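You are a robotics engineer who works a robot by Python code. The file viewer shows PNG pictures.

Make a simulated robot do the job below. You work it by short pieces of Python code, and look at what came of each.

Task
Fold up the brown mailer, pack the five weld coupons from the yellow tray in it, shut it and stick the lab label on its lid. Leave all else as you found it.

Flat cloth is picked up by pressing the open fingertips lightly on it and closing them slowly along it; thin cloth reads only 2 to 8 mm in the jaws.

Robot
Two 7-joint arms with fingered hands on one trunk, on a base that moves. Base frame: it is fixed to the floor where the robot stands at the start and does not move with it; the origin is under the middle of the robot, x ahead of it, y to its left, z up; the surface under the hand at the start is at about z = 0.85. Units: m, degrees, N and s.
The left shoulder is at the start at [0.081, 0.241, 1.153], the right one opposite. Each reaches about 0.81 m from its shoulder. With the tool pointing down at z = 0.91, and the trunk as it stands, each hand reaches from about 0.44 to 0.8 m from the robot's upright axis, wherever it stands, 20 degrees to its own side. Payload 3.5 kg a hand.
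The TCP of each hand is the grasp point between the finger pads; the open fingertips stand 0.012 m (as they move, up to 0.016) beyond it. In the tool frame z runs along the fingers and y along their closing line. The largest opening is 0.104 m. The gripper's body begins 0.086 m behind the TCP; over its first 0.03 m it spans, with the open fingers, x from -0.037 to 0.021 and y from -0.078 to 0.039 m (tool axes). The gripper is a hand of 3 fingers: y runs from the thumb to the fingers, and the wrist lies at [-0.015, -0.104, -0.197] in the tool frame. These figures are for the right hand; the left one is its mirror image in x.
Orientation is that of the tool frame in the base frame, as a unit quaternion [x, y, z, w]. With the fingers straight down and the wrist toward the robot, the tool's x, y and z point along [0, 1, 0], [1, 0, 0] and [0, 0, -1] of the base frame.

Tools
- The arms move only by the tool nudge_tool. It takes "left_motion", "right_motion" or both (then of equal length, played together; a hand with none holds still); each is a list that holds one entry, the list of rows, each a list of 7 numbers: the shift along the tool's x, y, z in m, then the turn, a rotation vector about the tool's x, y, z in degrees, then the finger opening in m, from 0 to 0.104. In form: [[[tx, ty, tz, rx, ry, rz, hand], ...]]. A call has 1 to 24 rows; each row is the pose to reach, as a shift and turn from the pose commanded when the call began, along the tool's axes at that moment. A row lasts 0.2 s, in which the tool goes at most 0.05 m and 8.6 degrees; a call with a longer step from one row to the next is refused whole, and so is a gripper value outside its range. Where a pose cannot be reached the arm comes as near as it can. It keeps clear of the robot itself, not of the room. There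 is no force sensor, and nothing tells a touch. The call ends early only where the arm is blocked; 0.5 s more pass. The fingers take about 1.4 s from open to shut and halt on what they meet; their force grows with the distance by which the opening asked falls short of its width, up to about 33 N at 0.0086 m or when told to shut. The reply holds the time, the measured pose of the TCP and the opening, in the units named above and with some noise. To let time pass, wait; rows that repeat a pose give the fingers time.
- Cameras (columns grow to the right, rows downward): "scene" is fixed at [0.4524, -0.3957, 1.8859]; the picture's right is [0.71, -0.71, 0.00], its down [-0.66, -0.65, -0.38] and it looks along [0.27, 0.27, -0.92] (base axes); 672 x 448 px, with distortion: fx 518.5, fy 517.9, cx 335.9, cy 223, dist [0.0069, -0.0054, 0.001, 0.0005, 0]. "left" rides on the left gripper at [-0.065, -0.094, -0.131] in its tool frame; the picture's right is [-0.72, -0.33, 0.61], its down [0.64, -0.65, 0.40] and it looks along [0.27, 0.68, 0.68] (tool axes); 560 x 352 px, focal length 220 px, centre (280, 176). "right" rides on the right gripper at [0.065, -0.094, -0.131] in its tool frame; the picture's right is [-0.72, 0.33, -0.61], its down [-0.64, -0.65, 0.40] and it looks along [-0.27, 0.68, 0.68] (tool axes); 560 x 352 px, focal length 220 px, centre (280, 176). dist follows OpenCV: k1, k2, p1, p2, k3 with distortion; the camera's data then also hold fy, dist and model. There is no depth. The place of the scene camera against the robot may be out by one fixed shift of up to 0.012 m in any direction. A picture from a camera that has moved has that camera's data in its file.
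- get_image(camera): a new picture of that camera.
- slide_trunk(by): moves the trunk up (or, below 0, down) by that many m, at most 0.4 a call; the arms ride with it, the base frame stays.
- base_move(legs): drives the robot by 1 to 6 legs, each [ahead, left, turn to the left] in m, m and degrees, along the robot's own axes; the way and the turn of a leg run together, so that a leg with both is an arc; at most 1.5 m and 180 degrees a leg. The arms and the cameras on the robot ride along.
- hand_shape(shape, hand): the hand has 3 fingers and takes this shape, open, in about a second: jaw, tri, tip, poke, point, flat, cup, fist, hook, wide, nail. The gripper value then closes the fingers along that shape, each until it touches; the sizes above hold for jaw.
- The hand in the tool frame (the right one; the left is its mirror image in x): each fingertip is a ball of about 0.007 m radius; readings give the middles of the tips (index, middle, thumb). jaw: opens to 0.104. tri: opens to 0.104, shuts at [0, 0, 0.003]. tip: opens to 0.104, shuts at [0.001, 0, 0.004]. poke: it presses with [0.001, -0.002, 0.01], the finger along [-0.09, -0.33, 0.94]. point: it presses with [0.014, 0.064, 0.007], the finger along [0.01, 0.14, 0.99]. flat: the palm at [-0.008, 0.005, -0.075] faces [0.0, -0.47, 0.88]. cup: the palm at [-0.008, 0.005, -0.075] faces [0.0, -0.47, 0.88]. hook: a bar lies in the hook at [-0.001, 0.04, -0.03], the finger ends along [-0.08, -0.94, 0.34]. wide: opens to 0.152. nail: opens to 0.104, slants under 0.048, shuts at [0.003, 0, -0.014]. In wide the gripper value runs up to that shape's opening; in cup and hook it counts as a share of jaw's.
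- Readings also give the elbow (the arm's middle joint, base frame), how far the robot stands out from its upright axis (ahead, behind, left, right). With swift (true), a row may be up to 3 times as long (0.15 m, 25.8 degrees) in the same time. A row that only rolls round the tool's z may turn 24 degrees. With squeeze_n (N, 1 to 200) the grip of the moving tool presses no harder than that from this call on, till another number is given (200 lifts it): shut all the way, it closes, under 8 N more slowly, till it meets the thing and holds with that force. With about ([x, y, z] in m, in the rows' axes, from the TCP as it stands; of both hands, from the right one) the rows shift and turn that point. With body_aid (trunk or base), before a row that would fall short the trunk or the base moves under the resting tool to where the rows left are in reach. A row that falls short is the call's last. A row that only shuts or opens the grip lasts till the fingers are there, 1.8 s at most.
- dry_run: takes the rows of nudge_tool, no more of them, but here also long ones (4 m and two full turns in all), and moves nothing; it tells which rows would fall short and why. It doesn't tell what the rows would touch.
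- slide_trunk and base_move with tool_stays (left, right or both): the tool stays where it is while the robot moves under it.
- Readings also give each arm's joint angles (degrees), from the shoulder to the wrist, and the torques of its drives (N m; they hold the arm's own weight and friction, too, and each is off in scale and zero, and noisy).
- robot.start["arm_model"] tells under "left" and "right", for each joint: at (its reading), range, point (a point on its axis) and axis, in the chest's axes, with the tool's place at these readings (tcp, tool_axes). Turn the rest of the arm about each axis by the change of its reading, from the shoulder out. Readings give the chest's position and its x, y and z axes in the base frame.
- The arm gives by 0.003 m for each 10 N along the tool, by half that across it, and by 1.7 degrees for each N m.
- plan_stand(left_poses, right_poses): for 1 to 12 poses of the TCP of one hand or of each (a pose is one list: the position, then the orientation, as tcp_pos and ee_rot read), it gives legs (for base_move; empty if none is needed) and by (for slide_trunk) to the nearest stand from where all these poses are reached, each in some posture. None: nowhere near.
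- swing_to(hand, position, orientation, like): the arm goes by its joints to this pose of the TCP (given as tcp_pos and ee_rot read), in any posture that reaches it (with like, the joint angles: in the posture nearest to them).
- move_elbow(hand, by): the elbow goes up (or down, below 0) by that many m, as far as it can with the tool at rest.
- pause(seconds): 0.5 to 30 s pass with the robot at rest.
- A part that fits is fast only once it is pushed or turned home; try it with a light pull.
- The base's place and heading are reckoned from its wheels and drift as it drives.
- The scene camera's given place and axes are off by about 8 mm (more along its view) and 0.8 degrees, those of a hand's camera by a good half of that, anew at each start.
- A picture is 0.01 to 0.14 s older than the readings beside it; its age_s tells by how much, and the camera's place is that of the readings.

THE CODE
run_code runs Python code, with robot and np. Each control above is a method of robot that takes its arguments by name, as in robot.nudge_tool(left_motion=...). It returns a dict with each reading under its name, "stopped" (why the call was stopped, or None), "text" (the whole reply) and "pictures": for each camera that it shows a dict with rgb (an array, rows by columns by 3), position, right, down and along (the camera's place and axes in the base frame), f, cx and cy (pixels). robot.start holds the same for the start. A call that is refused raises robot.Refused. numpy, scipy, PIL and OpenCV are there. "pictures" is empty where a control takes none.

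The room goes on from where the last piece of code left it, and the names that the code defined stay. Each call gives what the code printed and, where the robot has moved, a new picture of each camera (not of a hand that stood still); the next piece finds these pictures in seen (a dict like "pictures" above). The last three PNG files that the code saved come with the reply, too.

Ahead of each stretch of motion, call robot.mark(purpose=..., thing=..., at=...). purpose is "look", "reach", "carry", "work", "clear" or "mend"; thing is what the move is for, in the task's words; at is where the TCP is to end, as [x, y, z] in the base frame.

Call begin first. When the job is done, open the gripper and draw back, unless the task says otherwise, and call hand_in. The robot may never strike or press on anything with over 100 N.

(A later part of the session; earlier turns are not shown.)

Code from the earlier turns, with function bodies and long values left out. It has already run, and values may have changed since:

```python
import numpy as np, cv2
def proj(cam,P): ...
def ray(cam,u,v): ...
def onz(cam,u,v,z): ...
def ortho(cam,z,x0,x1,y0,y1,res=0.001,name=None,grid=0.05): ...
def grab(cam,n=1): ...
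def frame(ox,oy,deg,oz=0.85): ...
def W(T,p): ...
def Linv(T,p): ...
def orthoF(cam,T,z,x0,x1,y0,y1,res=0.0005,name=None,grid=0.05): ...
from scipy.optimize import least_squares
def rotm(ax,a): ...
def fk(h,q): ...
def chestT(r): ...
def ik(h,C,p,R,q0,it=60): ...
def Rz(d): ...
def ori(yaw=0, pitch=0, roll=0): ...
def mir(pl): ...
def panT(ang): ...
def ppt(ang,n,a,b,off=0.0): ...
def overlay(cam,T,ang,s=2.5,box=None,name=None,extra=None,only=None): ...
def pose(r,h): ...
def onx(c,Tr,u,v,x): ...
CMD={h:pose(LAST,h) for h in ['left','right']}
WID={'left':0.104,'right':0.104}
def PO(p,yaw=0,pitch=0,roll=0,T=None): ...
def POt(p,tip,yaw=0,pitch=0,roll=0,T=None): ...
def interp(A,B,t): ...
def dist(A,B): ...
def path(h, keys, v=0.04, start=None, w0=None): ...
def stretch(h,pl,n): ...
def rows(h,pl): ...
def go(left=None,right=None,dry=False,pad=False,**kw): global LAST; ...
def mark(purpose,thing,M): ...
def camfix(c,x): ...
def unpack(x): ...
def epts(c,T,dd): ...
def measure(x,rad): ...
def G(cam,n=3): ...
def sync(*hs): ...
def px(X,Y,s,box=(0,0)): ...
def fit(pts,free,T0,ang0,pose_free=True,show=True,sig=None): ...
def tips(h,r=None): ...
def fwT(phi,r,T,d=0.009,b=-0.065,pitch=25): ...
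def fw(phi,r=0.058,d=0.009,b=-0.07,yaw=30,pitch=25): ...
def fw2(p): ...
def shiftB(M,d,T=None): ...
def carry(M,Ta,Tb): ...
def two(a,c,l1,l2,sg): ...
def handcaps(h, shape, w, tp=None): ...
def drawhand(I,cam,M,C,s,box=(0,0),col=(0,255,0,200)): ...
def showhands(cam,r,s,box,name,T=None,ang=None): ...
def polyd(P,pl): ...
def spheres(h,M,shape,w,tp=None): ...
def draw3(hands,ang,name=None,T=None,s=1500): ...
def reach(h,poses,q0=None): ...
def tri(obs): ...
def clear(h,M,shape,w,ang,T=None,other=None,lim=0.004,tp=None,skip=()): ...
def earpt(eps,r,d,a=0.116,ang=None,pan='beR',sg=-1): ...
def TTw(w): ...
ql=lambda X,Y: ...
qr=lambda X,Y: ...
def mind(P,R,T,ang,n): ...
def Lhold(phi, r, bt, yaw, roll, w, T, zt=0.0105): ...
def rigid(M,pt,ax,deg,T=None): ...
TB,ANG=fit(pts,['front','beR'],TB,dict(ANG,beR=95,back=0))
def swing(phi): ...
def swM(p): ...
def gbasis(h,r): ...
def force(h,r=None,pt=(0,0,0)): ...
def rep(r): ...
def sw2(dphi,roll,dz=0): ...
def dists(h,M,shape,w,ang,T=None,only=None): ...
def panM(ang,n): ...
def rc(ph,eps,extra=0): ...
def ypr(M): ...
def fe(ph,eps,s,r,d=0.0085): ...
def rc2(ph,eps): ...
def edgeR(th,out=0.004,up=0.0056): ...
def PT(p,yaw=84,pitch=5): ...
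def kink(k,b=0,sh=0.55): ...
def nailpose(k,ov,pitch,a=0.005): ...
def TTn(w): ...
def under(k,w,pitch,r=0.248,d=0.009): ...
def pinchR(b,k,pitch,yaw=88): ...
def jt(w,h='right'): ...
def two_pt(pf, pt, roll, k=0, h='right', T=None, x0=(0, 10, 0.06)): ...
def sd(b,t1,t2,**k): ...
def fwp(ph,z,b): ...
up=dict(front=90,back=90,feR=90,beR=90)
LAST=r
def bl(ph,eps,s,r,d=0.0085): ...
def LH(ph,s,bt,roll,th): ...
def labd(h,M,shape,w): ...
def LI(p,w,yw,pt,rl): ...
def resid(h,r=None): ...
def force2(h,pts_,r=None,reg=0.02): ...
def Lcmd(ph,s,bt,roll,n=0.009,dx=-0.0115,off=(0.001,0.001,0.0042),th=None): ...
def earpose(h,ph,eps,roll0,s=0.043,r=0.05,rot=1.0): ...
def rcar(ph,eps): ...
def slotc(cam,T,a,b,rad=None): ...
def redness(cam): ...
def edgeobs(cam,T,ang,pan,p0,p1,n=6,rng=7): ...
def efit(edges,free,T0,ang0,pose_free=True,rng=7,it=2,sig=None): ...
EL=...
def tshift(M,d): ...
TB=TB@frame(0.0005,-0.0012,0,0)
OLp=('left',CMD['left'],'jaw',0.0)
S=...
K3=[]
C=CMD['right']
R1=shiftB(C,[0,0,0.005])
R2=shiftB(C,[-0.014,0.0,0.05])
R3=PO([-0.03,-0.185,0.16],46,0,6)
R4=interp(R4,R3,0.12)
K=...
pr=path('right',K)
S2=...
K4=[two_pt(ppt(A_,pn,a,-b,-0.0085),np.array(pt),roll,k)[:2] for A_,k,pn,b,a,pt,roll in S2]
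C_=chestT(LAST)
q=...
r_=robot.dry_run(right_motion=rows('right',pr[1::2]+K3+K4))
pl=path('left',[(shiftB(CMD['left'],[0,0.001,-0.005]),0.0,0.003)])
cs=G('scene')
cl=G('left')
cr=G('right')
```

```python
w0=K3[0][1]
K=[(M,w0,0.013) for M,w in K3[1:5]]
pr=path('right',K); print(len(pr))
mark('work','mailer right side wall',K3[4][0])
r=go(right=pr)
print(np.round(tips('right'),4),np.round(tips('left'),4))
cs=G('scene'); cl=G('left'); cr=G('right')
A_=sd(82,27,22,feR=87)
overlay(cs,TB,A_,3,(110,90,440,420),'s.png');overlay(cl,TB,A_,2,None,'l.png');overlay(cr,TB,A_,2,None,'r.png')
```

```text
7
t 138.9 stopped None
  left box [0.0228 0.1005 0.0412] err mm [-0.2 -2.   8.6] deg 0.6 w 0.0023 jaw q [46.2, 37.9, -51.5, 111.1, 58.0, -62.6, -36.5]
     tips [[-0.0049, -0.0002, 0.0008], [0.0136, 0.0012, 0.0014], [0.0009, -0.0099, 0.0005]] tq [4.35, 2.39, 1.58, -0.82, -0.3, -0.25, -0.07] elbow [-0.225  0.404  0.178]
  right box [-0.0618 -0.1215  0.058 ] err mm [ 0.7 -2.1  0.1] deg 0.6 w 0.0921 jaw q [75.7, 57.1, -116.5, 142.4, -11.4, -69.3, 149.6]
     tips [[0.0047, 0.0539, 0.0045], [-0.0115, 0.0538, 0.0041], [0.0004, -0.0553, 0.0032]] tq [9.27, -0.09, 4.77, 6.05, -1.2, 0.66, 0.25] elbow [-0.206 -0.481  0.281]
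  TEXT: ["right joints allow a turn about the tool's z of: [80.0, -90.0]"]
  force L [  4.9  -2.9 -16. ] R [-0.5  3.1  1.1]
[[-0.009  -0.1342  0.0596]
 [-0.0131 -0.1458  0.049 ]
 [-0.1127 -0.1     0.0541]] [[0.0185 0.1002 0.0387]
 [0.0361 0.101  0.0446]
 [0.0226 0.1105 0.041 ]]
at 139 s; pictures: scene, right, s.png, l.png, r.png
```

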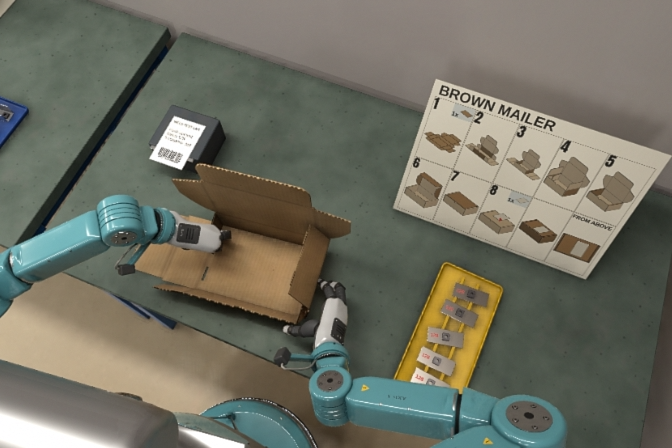

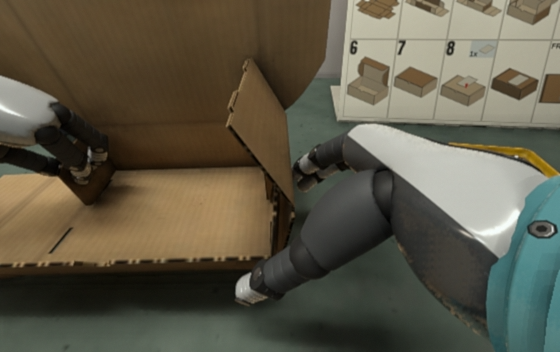

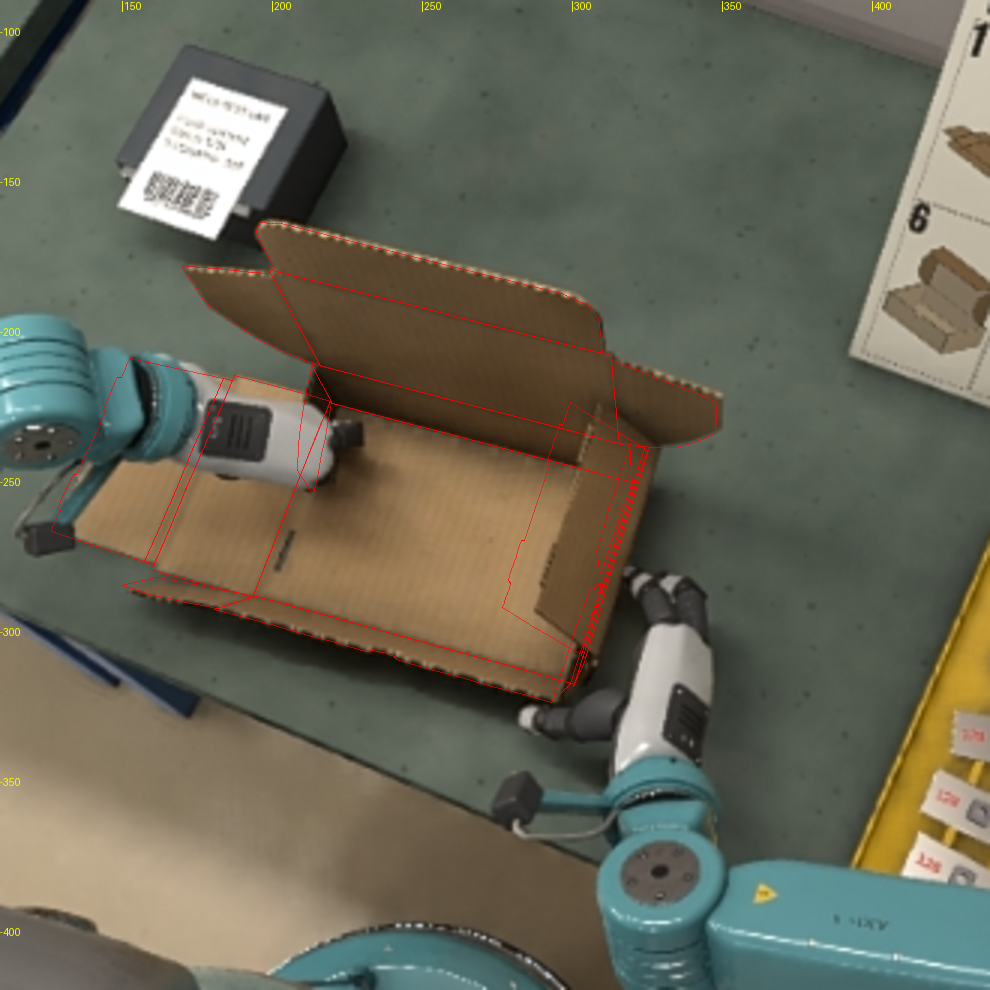

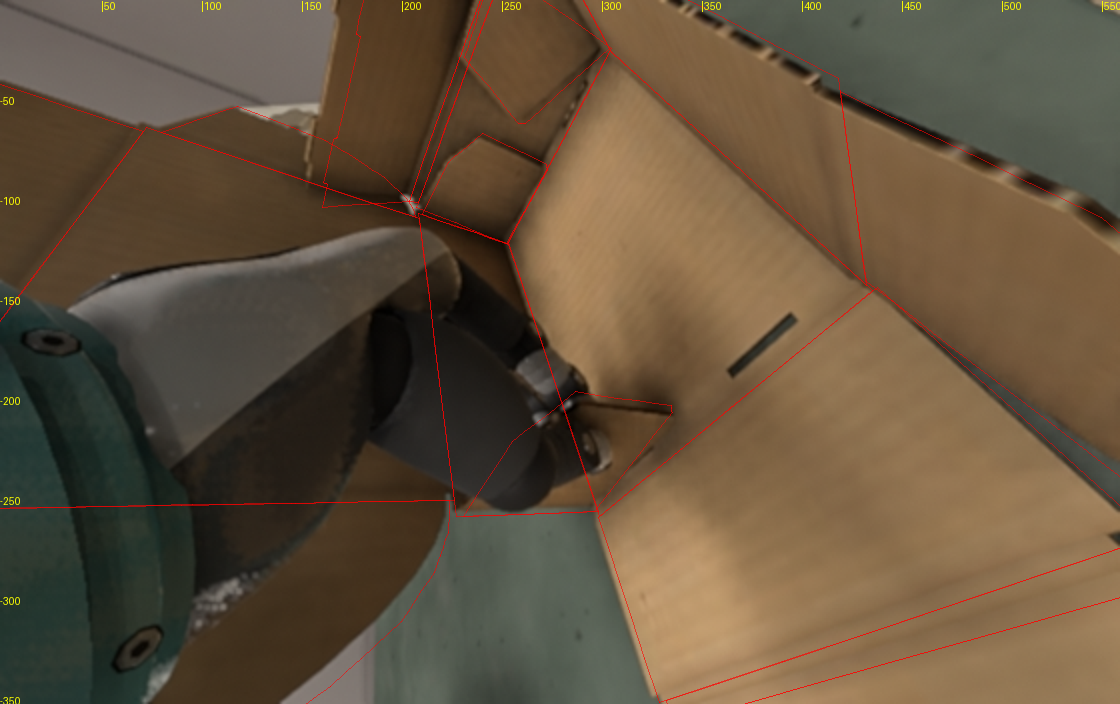

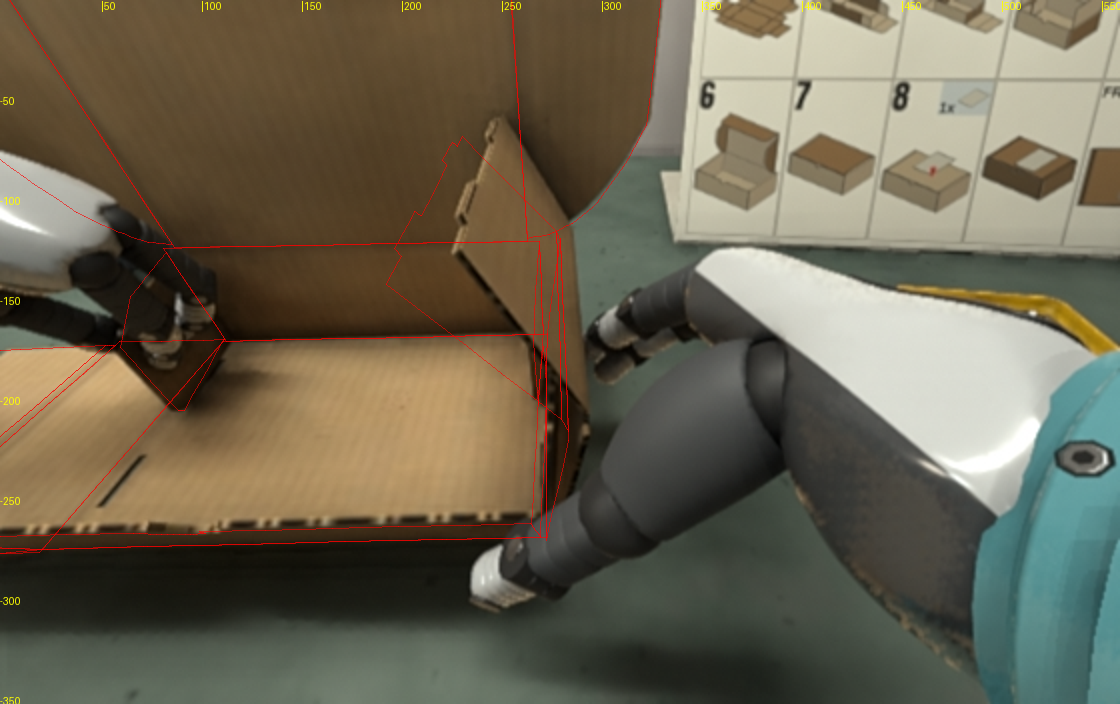

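```python
pf=ppt(sd(87,20,18),'outR',-0.008,-0.176,-0.0085)+[0,0.003,0]
M,w,yp=two_pt(pf,fwp(90,0.057,-0.097)+[0.001,0.002,0],44,0); print(w,yp,reach('right',[M]))
pr=path('right',[(M,w,0.003)]); print(len(pr))
mark('work','mailer front wall',M)
r=go(right=pr)
print(np.round(tips('right'),4),np.round(tips('left'),4))
cs=G('scene'); cl=G('left'); cr=G('right')
A_=sd(86,20,18,feR=90,front=89)
overlay(cs,TB,A_,3,(110,90,440,420),'s.png');overlay(cl,TB,A_,2,None,'l.png');overlay(cr,TB,A_,2,None,'r.png')
```

```text
0.0636568047471238 [-25.   2.] [3]
6
t 140.7 stopped None
  left box [0.0253 0.1021 0.0395] err mm [ 2.4 -0.5  6.9] deg 0.8 w 0.0018 jaw q [46.3, 37.8, -51.4, 110.7, 57.9, -62.4, -36.6]
     tips [[-0.0044, 0.0006, 0.0017], [0.0119, -0.0013, 0.0006], [-0.0004, -0.0114, 0.0009]] tq [2.95, 1.32, -0.38, 0.98, 0.92, -0.99, 0.12] elbow [-0.225  0.404  0.178]
  right box [-0.0466 -0.1124  0.0583] err mm [ 0.   0.8 -1.6] deg 0.4 w 0.066 jaw q [73.8, 53.3, -113.4, 140.4, -10.1, -74.0, 152.8]
     tips [[0.0073, 0.0435, 0.0034], [-0.0113, 0.0393, 0.0044], [-0.0004, -0.0398, 0.0033]] tq [10.13, 1.49, 4.2, 4.4, -0.95, 0.07, 0.14] elbow [-0.194 -0.467  0.275]
  TEXT: ["right joints allow a turn about the tool's z of: [80.0, -110.0]"]
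  force L [ -2.4  -3.  -14.9] R [ 0.9  0.8 -1.1]
[[-0.004  -0.1238  0.0618]
 [-0.0129 -0.1337  0.0481]
 [-0.0818 -0.0938  0.0547]] [[0.0219 0.101  0.0363]
 [0.0364 0.1048 0.0431]
 [0.0238 0.1134 0.0385]]
at 141 s; pictures: scene, right, left, s.png, l.png, r.png
```

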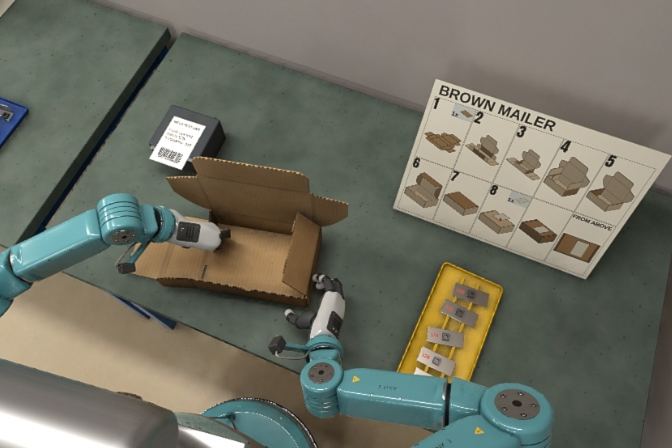

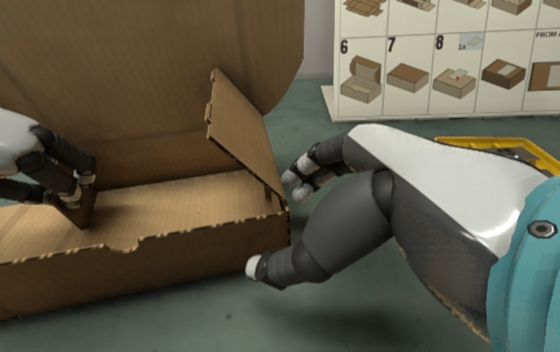

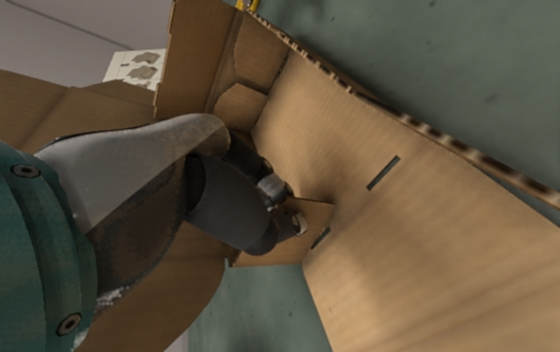

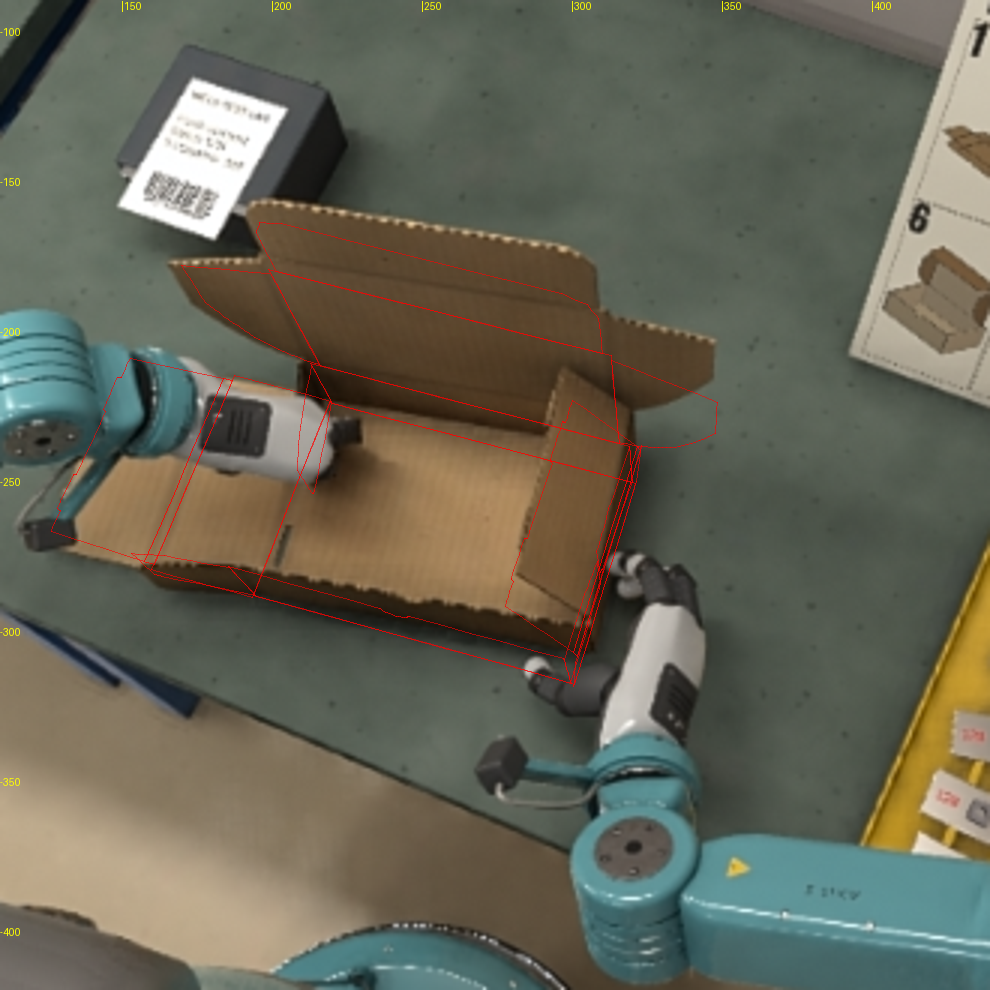

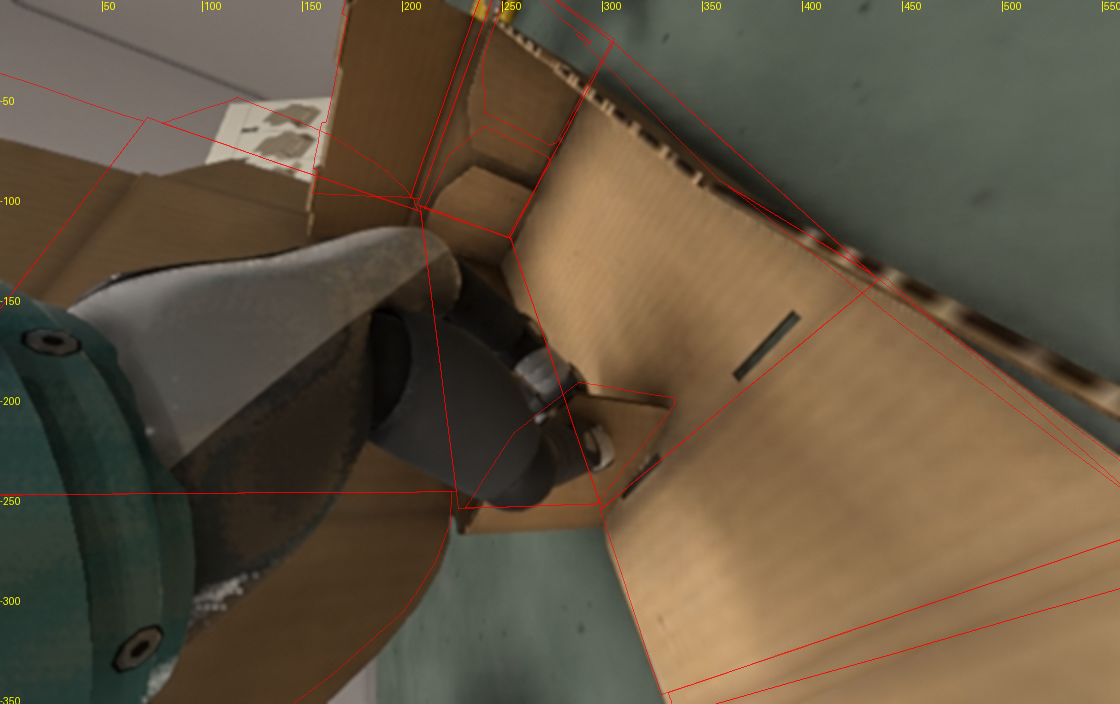

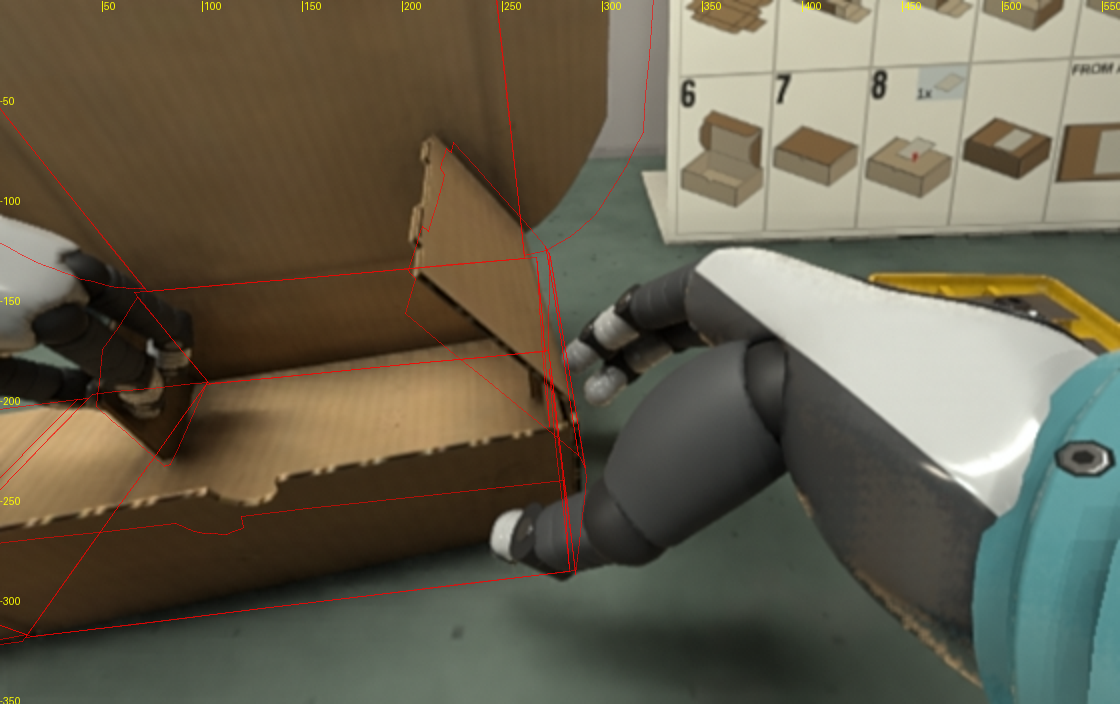

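```python
pts=[(cs,'tuck',0.359,0.08,(110+265/3,90+200/3)),(cs,'duL',0.262,0.169,(110+168/3,90+263/3)),(cs,'duR',0.262,-0.169,(110+714/3,90+342/3)),
     (cs,'base',-0.039,0.1095,(110+284/3,90+545/3)),(cl,'base',-0.039,0.1095,(767/2,346/2)),(cl,'base',0.074,0.113,(302,263)),(cr,'base',0.074,0.113,(98,192))]
Tn,An=fit(pts[:6],['back'],TB,A_)
Tn2,An2=efit([(cs,)+e for e in EL[:1]+EL[2:3]]+[(cs,'tuck',(0.359,-0.07),(0.359,0.07)),(cs,'duR',(0.262,-0.169),(0.283,-0.11)),(cs,'duR',(0.21,-0.169),(0.26,-0.169)),(cs,'duL',(0.262,0.169),(0.283,0.11)),(cs,'duL',(0.17,0.146),(0.19,0.159)),(cl,'outL',(0.0755,0.12),(0.0755,0.16)),(cr,'front',(-0.074,-0.07),(-0.074,0.07))],['back','lid'],Tn,An,rng=5)
overlay(cs,Tn2,An2,3,(110,90,440,420),'s.png');overlay(cl,Tn2,An2,2,None,'l.png');overlay(cr,Tn2,An2,2,None,'r.png')
```

```text
shift [14.3  2.3  6.3] {'back': np.float64(89.8)} res [[1.9, 0.3], [-0.8, -0.5], [-0.2, 0.2], [-0.5, 0.4], [-0.5, -0.1], [0.5, 0.3]]
n 53 shift [-0.64  1.16 -0.97] {'back': np.float64(90.5), 'lid': np.float64(-1.4)} rms 0.71
at 141 s; pictures: s.png, l.png, r.png
```

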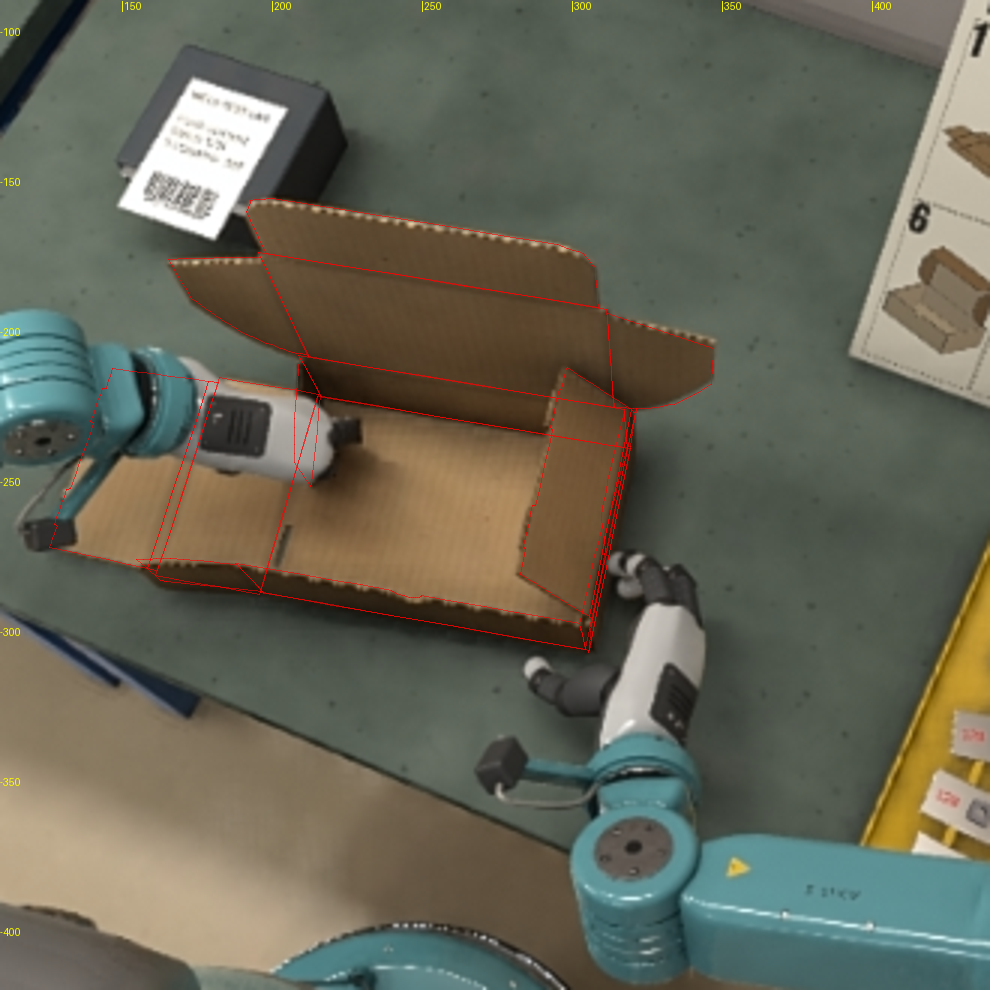

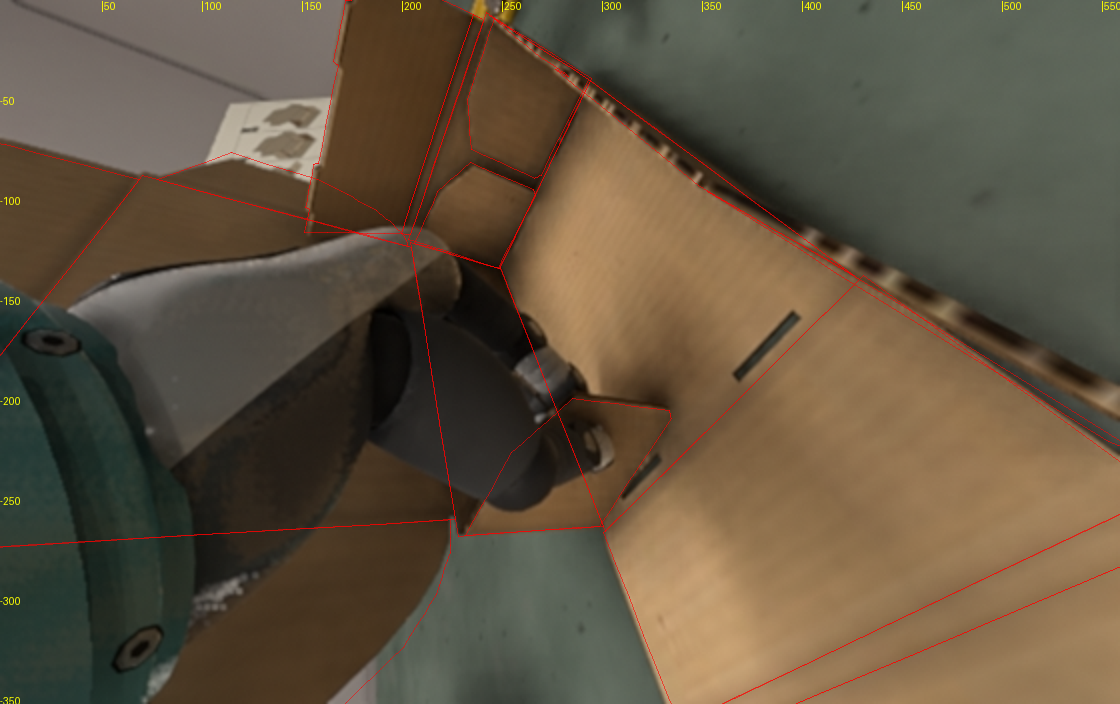

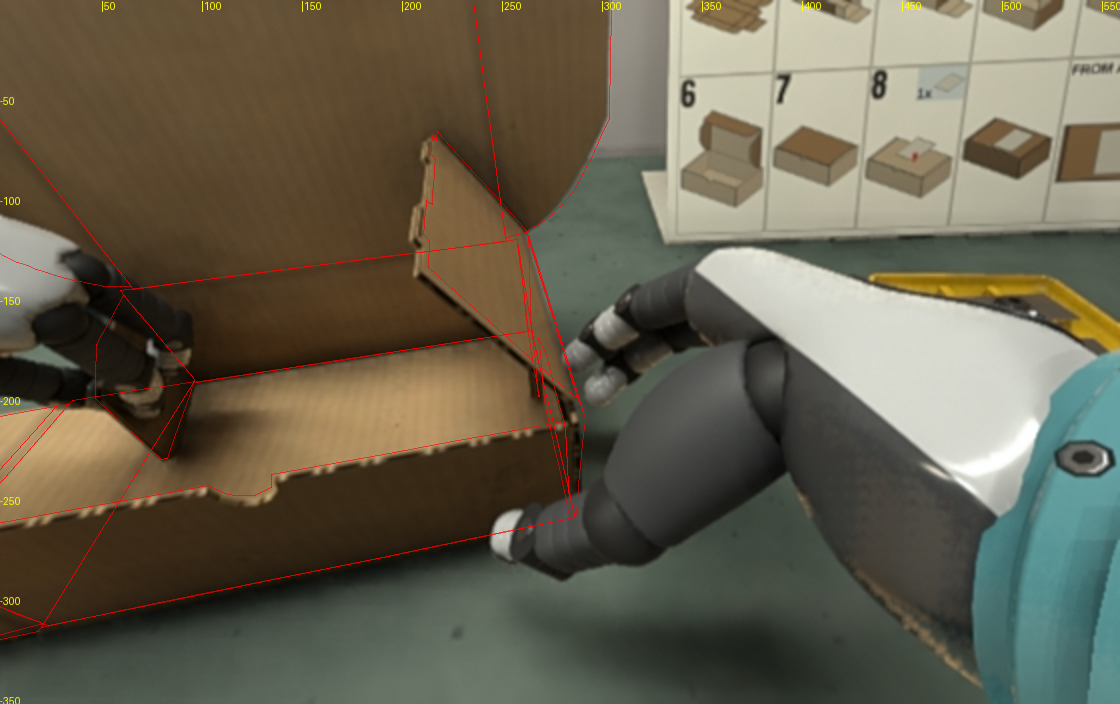

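```python
TB=Tn2@frame(0,-0.0005,0.3,0); ANG.update(back=90.5,lid=-1,front=88,feR=90,beR=92,outR=87,stR=21,inR=19,feL=0)
print(np.round(tips('right'),4)); print(clear('right',pose(LAST,'right'),'jaw',0.066,ANG,lim=0.025,tp=LAST['right_fingertips']))
wR=WID['right']; print(wR)
def fixw(pf,pt,roll,k,w,h='right',x0=(0,10)):
    # finger k at (B,z) of pf, thumb at pt; the finger's A follows
    def mk(x): return POt(pt,jt(w,h)[2],x[0],x[1],roll)
    s=least_squares(lambda x:(Linv(TB,W(mk(x),jt(w,h)[k]))-pf)[1:]*1000,x0); M=mk(s.x)
    return M,np.round(s.x),np.round(Linv(TB,W(M,jt(w,h)[k])),4)
up=dict(front=90,back=90.5,feR=90,beR=90)
S2=[(sd(90,21,19,**up),0,'outR',0.186,fwp(90,0.057,-0.096)-[0.011,0,0],44),
   (sd(90,25,21,**up),0,'stR',0.194,fwp(90,0.058,-0.095)-[0.005,0,0],44),
   (sd(90,33,26,**up),0,'inR',0.203,fwp(90,0.06,-0.094)-[0.001,0,0],40),
   (sd(90,48,37,**up),0,'inR',0.207,fwp(90,0.06,-0.092),24),
   (sd(90,62,45,**up),1,'inR',0.203,fwp(90,0.06,-0.089),8),
   (sd(90,73,62,**up),1,'inR',0.213,fwp(90,0.056,-0.086),-3),
   (sd(90,84,78,**up),1,'inR',0.224,fwp(90,0.05,-0.086),-10),
   (sd(90,90,90,**up),1,'inR',0.229,fwp(90,0.046,-0.088),-13)]
K4=[]
for A_,k,pn,b,pt,roll in S2:
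    M,yp,pf=fixw(ppt(A_,pn,0,-b,-0.0075),pt,roll,k,wR); K4.append(M)
    print(A_['stR']+A_['inR'],pf,yp,roll,clear('right',M,'jaw',wR,A_,lim=0.003,other=OLp))
print(reach('right',K4,q0=LAST['right_joint angles']))
print(robot.dry_run(right_motion=rows('right',[(M,wR) for M in K4]))['text'])
```

```text
[[-0.0298 -0.1244  0.0618]
 [-0.0397 -0.1334  0.0481]
 [-0.1043 -0.087   0.0547]]
index1|outR:-2 index1|feR:4 index1|stR:5 index2|outR:8 index2|stR:8 middle1|outR:8 index1|inR:11 index2|inR:12 middle1|feR:13 index2|feR:14 middle2|outR:18 thumb1|front:19 middle1|stR:21 middle2|stR:22 middle2|feR:23
0.0636568047471238
40 [-0.0207 -0.122   0.0727] [-24.   9.] 44 index1|outR:-1 index1|stR:-1
46 [-0.0167 -0.1188  0.0834] [-23.  17.] 44 index1|stR:-1 index1|inR:-1 index1|outR:1
59 [-0.0123 -0.1077  0.0912] [-15.  21.] 40 index1|inR:-1 thumb1|front:0 middle1|stR:1 middle1|outR:1 middle1|inR:2 index1|stR:3
85 [-0.009 -0.098  0.088] [-9. 20.] 24 middle1|stR:-4 middle1|inR:-4 middle1|outR:-2 index1|inR:-1 thumb1|front:-1
107 [-0.007  -0.0985  0.0829] [ 1. 19.] 8 middle1|inR:-1 thumb1|front:-1 middle1|stR:3
135 [-0.0043 -0.0898  0.0694] [ 5. 10.] -3 middle1|inR:-1 thumb1|front:-1
162 [-0.0033 -0.0914  0.0502] [ 4. -0.] -10 middle1|inR:-1 thumb1|front:-1 thumb2|front:0
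180 [-0.0042 -0.1     0.0407] [-1. -5.] -13 thumb2|front:-1 middle1|inR:-1 thumb1|front:-1 middle2|inR:1
[6, 7, 8, 5, 6, 12, 17, 20]
every row is in reach
right fingertips at the last pose, as now bent (base frame): [[0.629, -0.105, 0.887], [0.637, -0.121, 0.891], [0.566, -0.158, 0.896]]
at 141 s; pictures: scene
```

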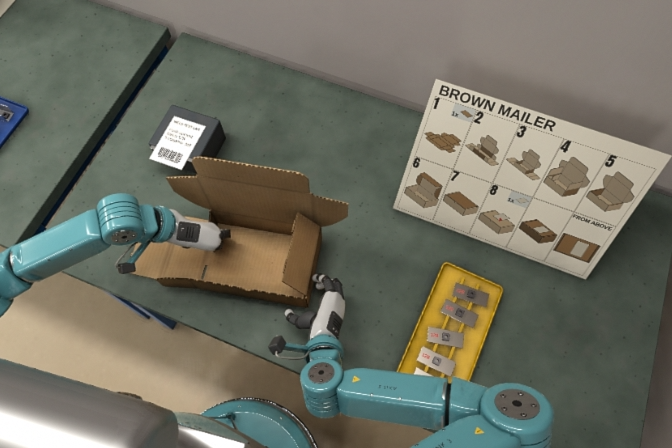

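```python
A_=sd(90,48,37,**up); M,yp,pf=fixw(ppt(A_,'inR',0,-0.209,-0.0075),fwp(90,0.06,-0.091),19,0,wR); K4[3]=M; print(yp,pf,clear('right',M,'jaw',wR,A_,lim=0.003))
pr=path('right',[(M,wR,0.007) for M in K4[:4]]); print(len(pr))
pl=path('left',[(shiftB(CMD['left'],[0.001,0,-0.003]),0.0,0.003)])
mark('work','mailer right inner wall',K4[-1])
r=go(left=pl,right=pr,pad=True)
print(np.round(tips('right'),4),np.round(tips('left'),4))
cs=G('scene'); cl=G('left'); cr=G('right')
overlay(cs,TB,A_,3,(110,90,440,420),'s.png');overlay(cl,TB,A_,4,(100,0,380,200),'l.png');overlay(cr,TB,A_,3,(50,50,400,352),'r.png')
```

```text
[-9. 21.] [-0.009  -0.096   0.0881] middle1|inR:-4 middle1|stR:-4 index1|inR:-1 thumb1|front:-1 middle1|outR:0
9
t 143.1 stopped None
  left box [0.0232 0.0971 0.0394] err mm [ 3.2 -1.2  9.8] deg 1.0 w 0.0015 jaw q [46.0, 37.8, -51.5, 110.3, 57.4, -61.8, -36.8]
     tips [[-0.0044, 0.0006, 0.0017], [0.0107, -0.0014, 0.0015], [-0.0006, -0.0109, 0.0014]] tq [0.48, 1.07, -1.87, 0.09, 0.98, -1.34, 0.12] elbow [-0.199  0.426  0.179]
  right box [-0.0461 -0.1015  0.0782] err mm [ 1.  -4.2  2.1] deg 1.5 w 0.0559 jaw q [84.8, 43.6, -118.5, 138.8, -6.4, -82.9, 124.9]
     tips [[0.0039, 0.0392, 0.0043], [-0.0118, 0.0343, 0.0036], [-0.0004, -0.0333, 0.0024]] tq [8.4, -2.84, 3.97, 5.55, -0.59, 2.72, 0.23] elbow [-0.206 -0.417  0.305]
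  TEXT: ["left joints allow a turn about the tool's z of: [200.0, -110.0]", "right joints allow a turn about the tool's z of: [70.0, -340.0]"]
  force L [ -2.2  -4.1 -20.1] R [ 1.1 12.5 -8.6]
[[-0.0083 -0.1029  0.0899]
 [-0.0137 -0.1172  0.084 ]
 [-0.0757 -0.0959  0.0638]] [[0.0197 0.0963 0.0362]
 [0.0337 0.0988 0.0418]
 [0.0228 0.1079 0.0378]]
at 143 s; pictures: scene, right, s.png, l.png, r.png
```

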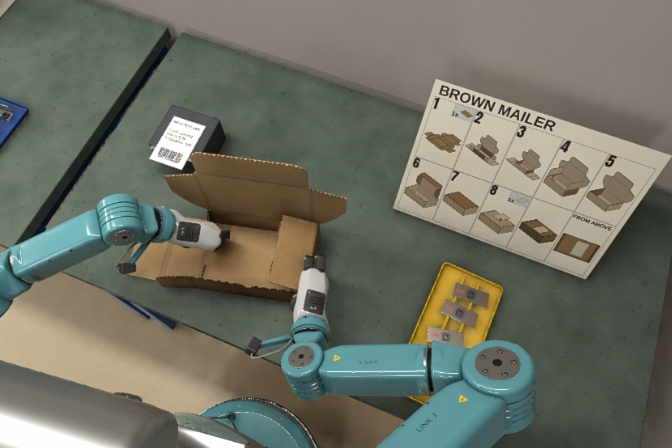

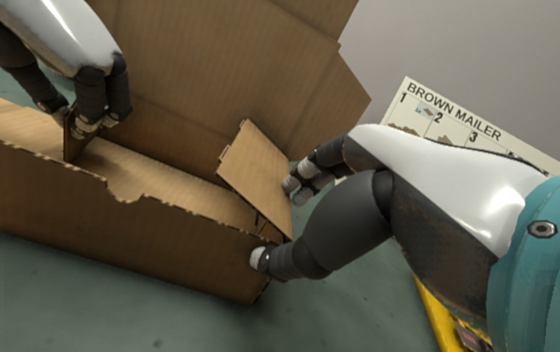

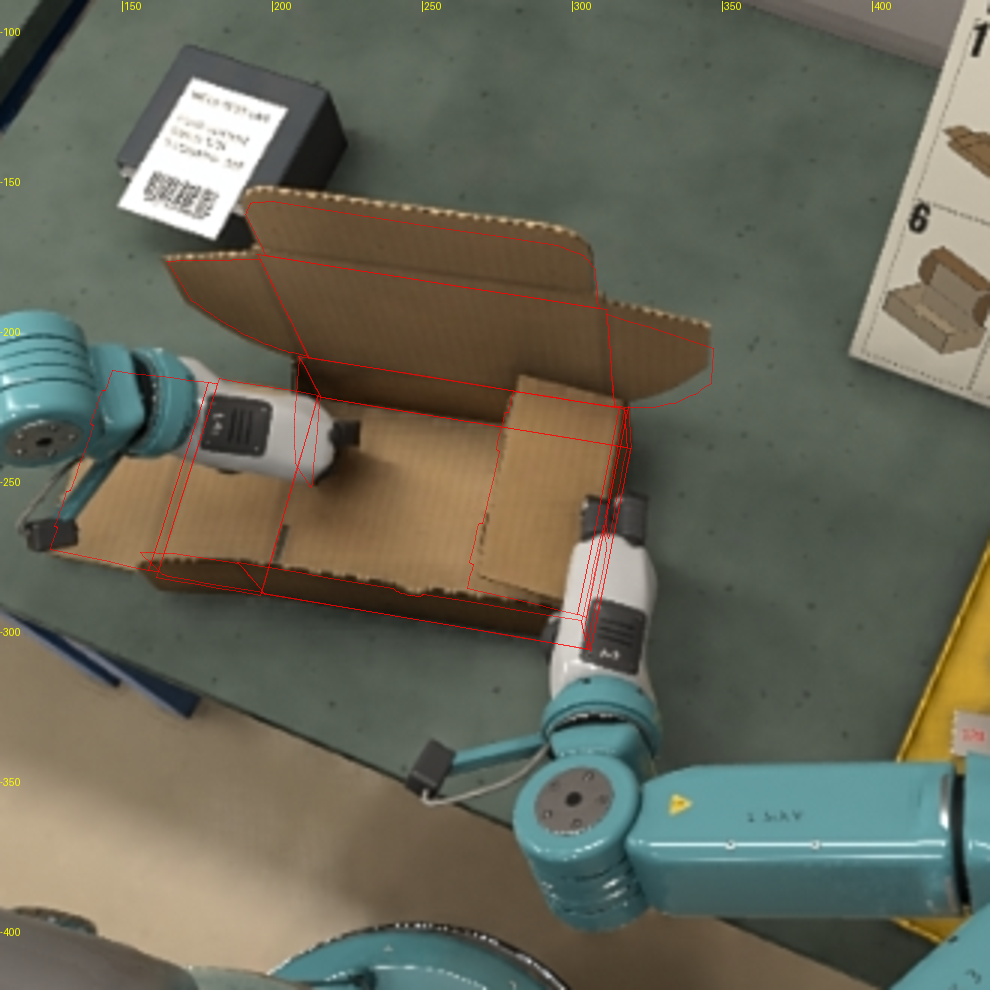

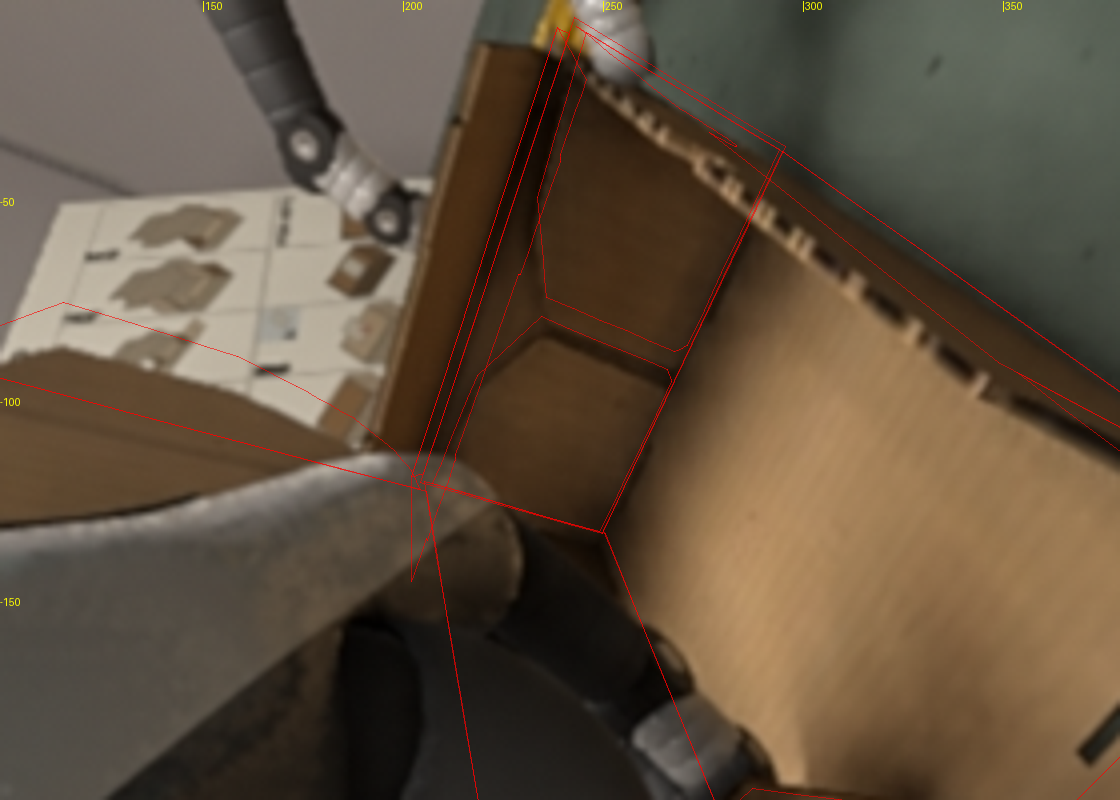

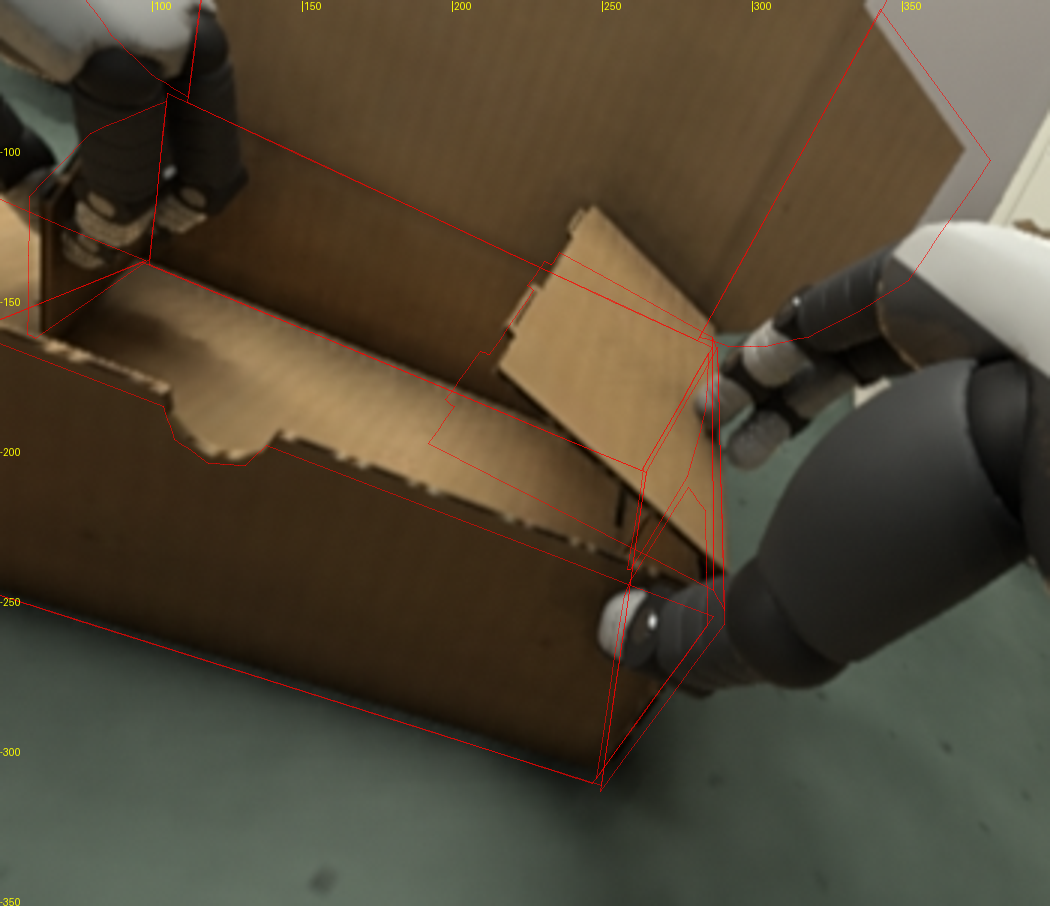

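```python
ELID=lambda c:[(c,'tuck',(0.359,-0.07),(0.359,0.07)),(c,'duR',(0.262,-0.169),(0.283,-0.11)),(c,'duR',(0.21,-0.169),(0.26,-0.169)),(c,'duL',(0.262,0.169),(0.283,0.11)),(c,'duL',(0.17,0.146),(0.19,0.159))]
Tg=TB@frame(0.005,0.002,1.2,0); A_=sd(90,38,30,**up); A_['lid']=-1
Tn,An=efit([(cs,)+e for e in EL[:1]+EL[2:3]]+ELID(cs)+[(cl,'outL',(0.0755,0.12),(0.0755,0.16)),(cr,'front',(-0.074,-0.1),(-0.074,0.07)),(cs,'front',(-0.074,-0.05),(-0.074,0.1))],['back','lid'],Tg,A_,rng=5,it=3)
overlay(cs,Tn,An,3,(110,90,440,420),'s.png');overlay(cl,Tn,An,2,None,'l.png');overlay(cr,Tn,An,3,(50,50,400,352),'r.png')
print(np.round(Linv(Tn,W(pose(LAST,'right'),LAST['right_fingertips'])),4))
```

```text
n 60 shift [-1.2   1.05  0.13] {'back': np.float64(90.9), 'lid': np.float64(-3.5)} rms 0.56
[[-0.0145 -0.1056  0.0899]
 [-0.0203 -0.1198  0.084 ]
 [-0.0817 -0.0971  0.0638]]
at 143 s; pictures: s.png, l.png, r.png
```

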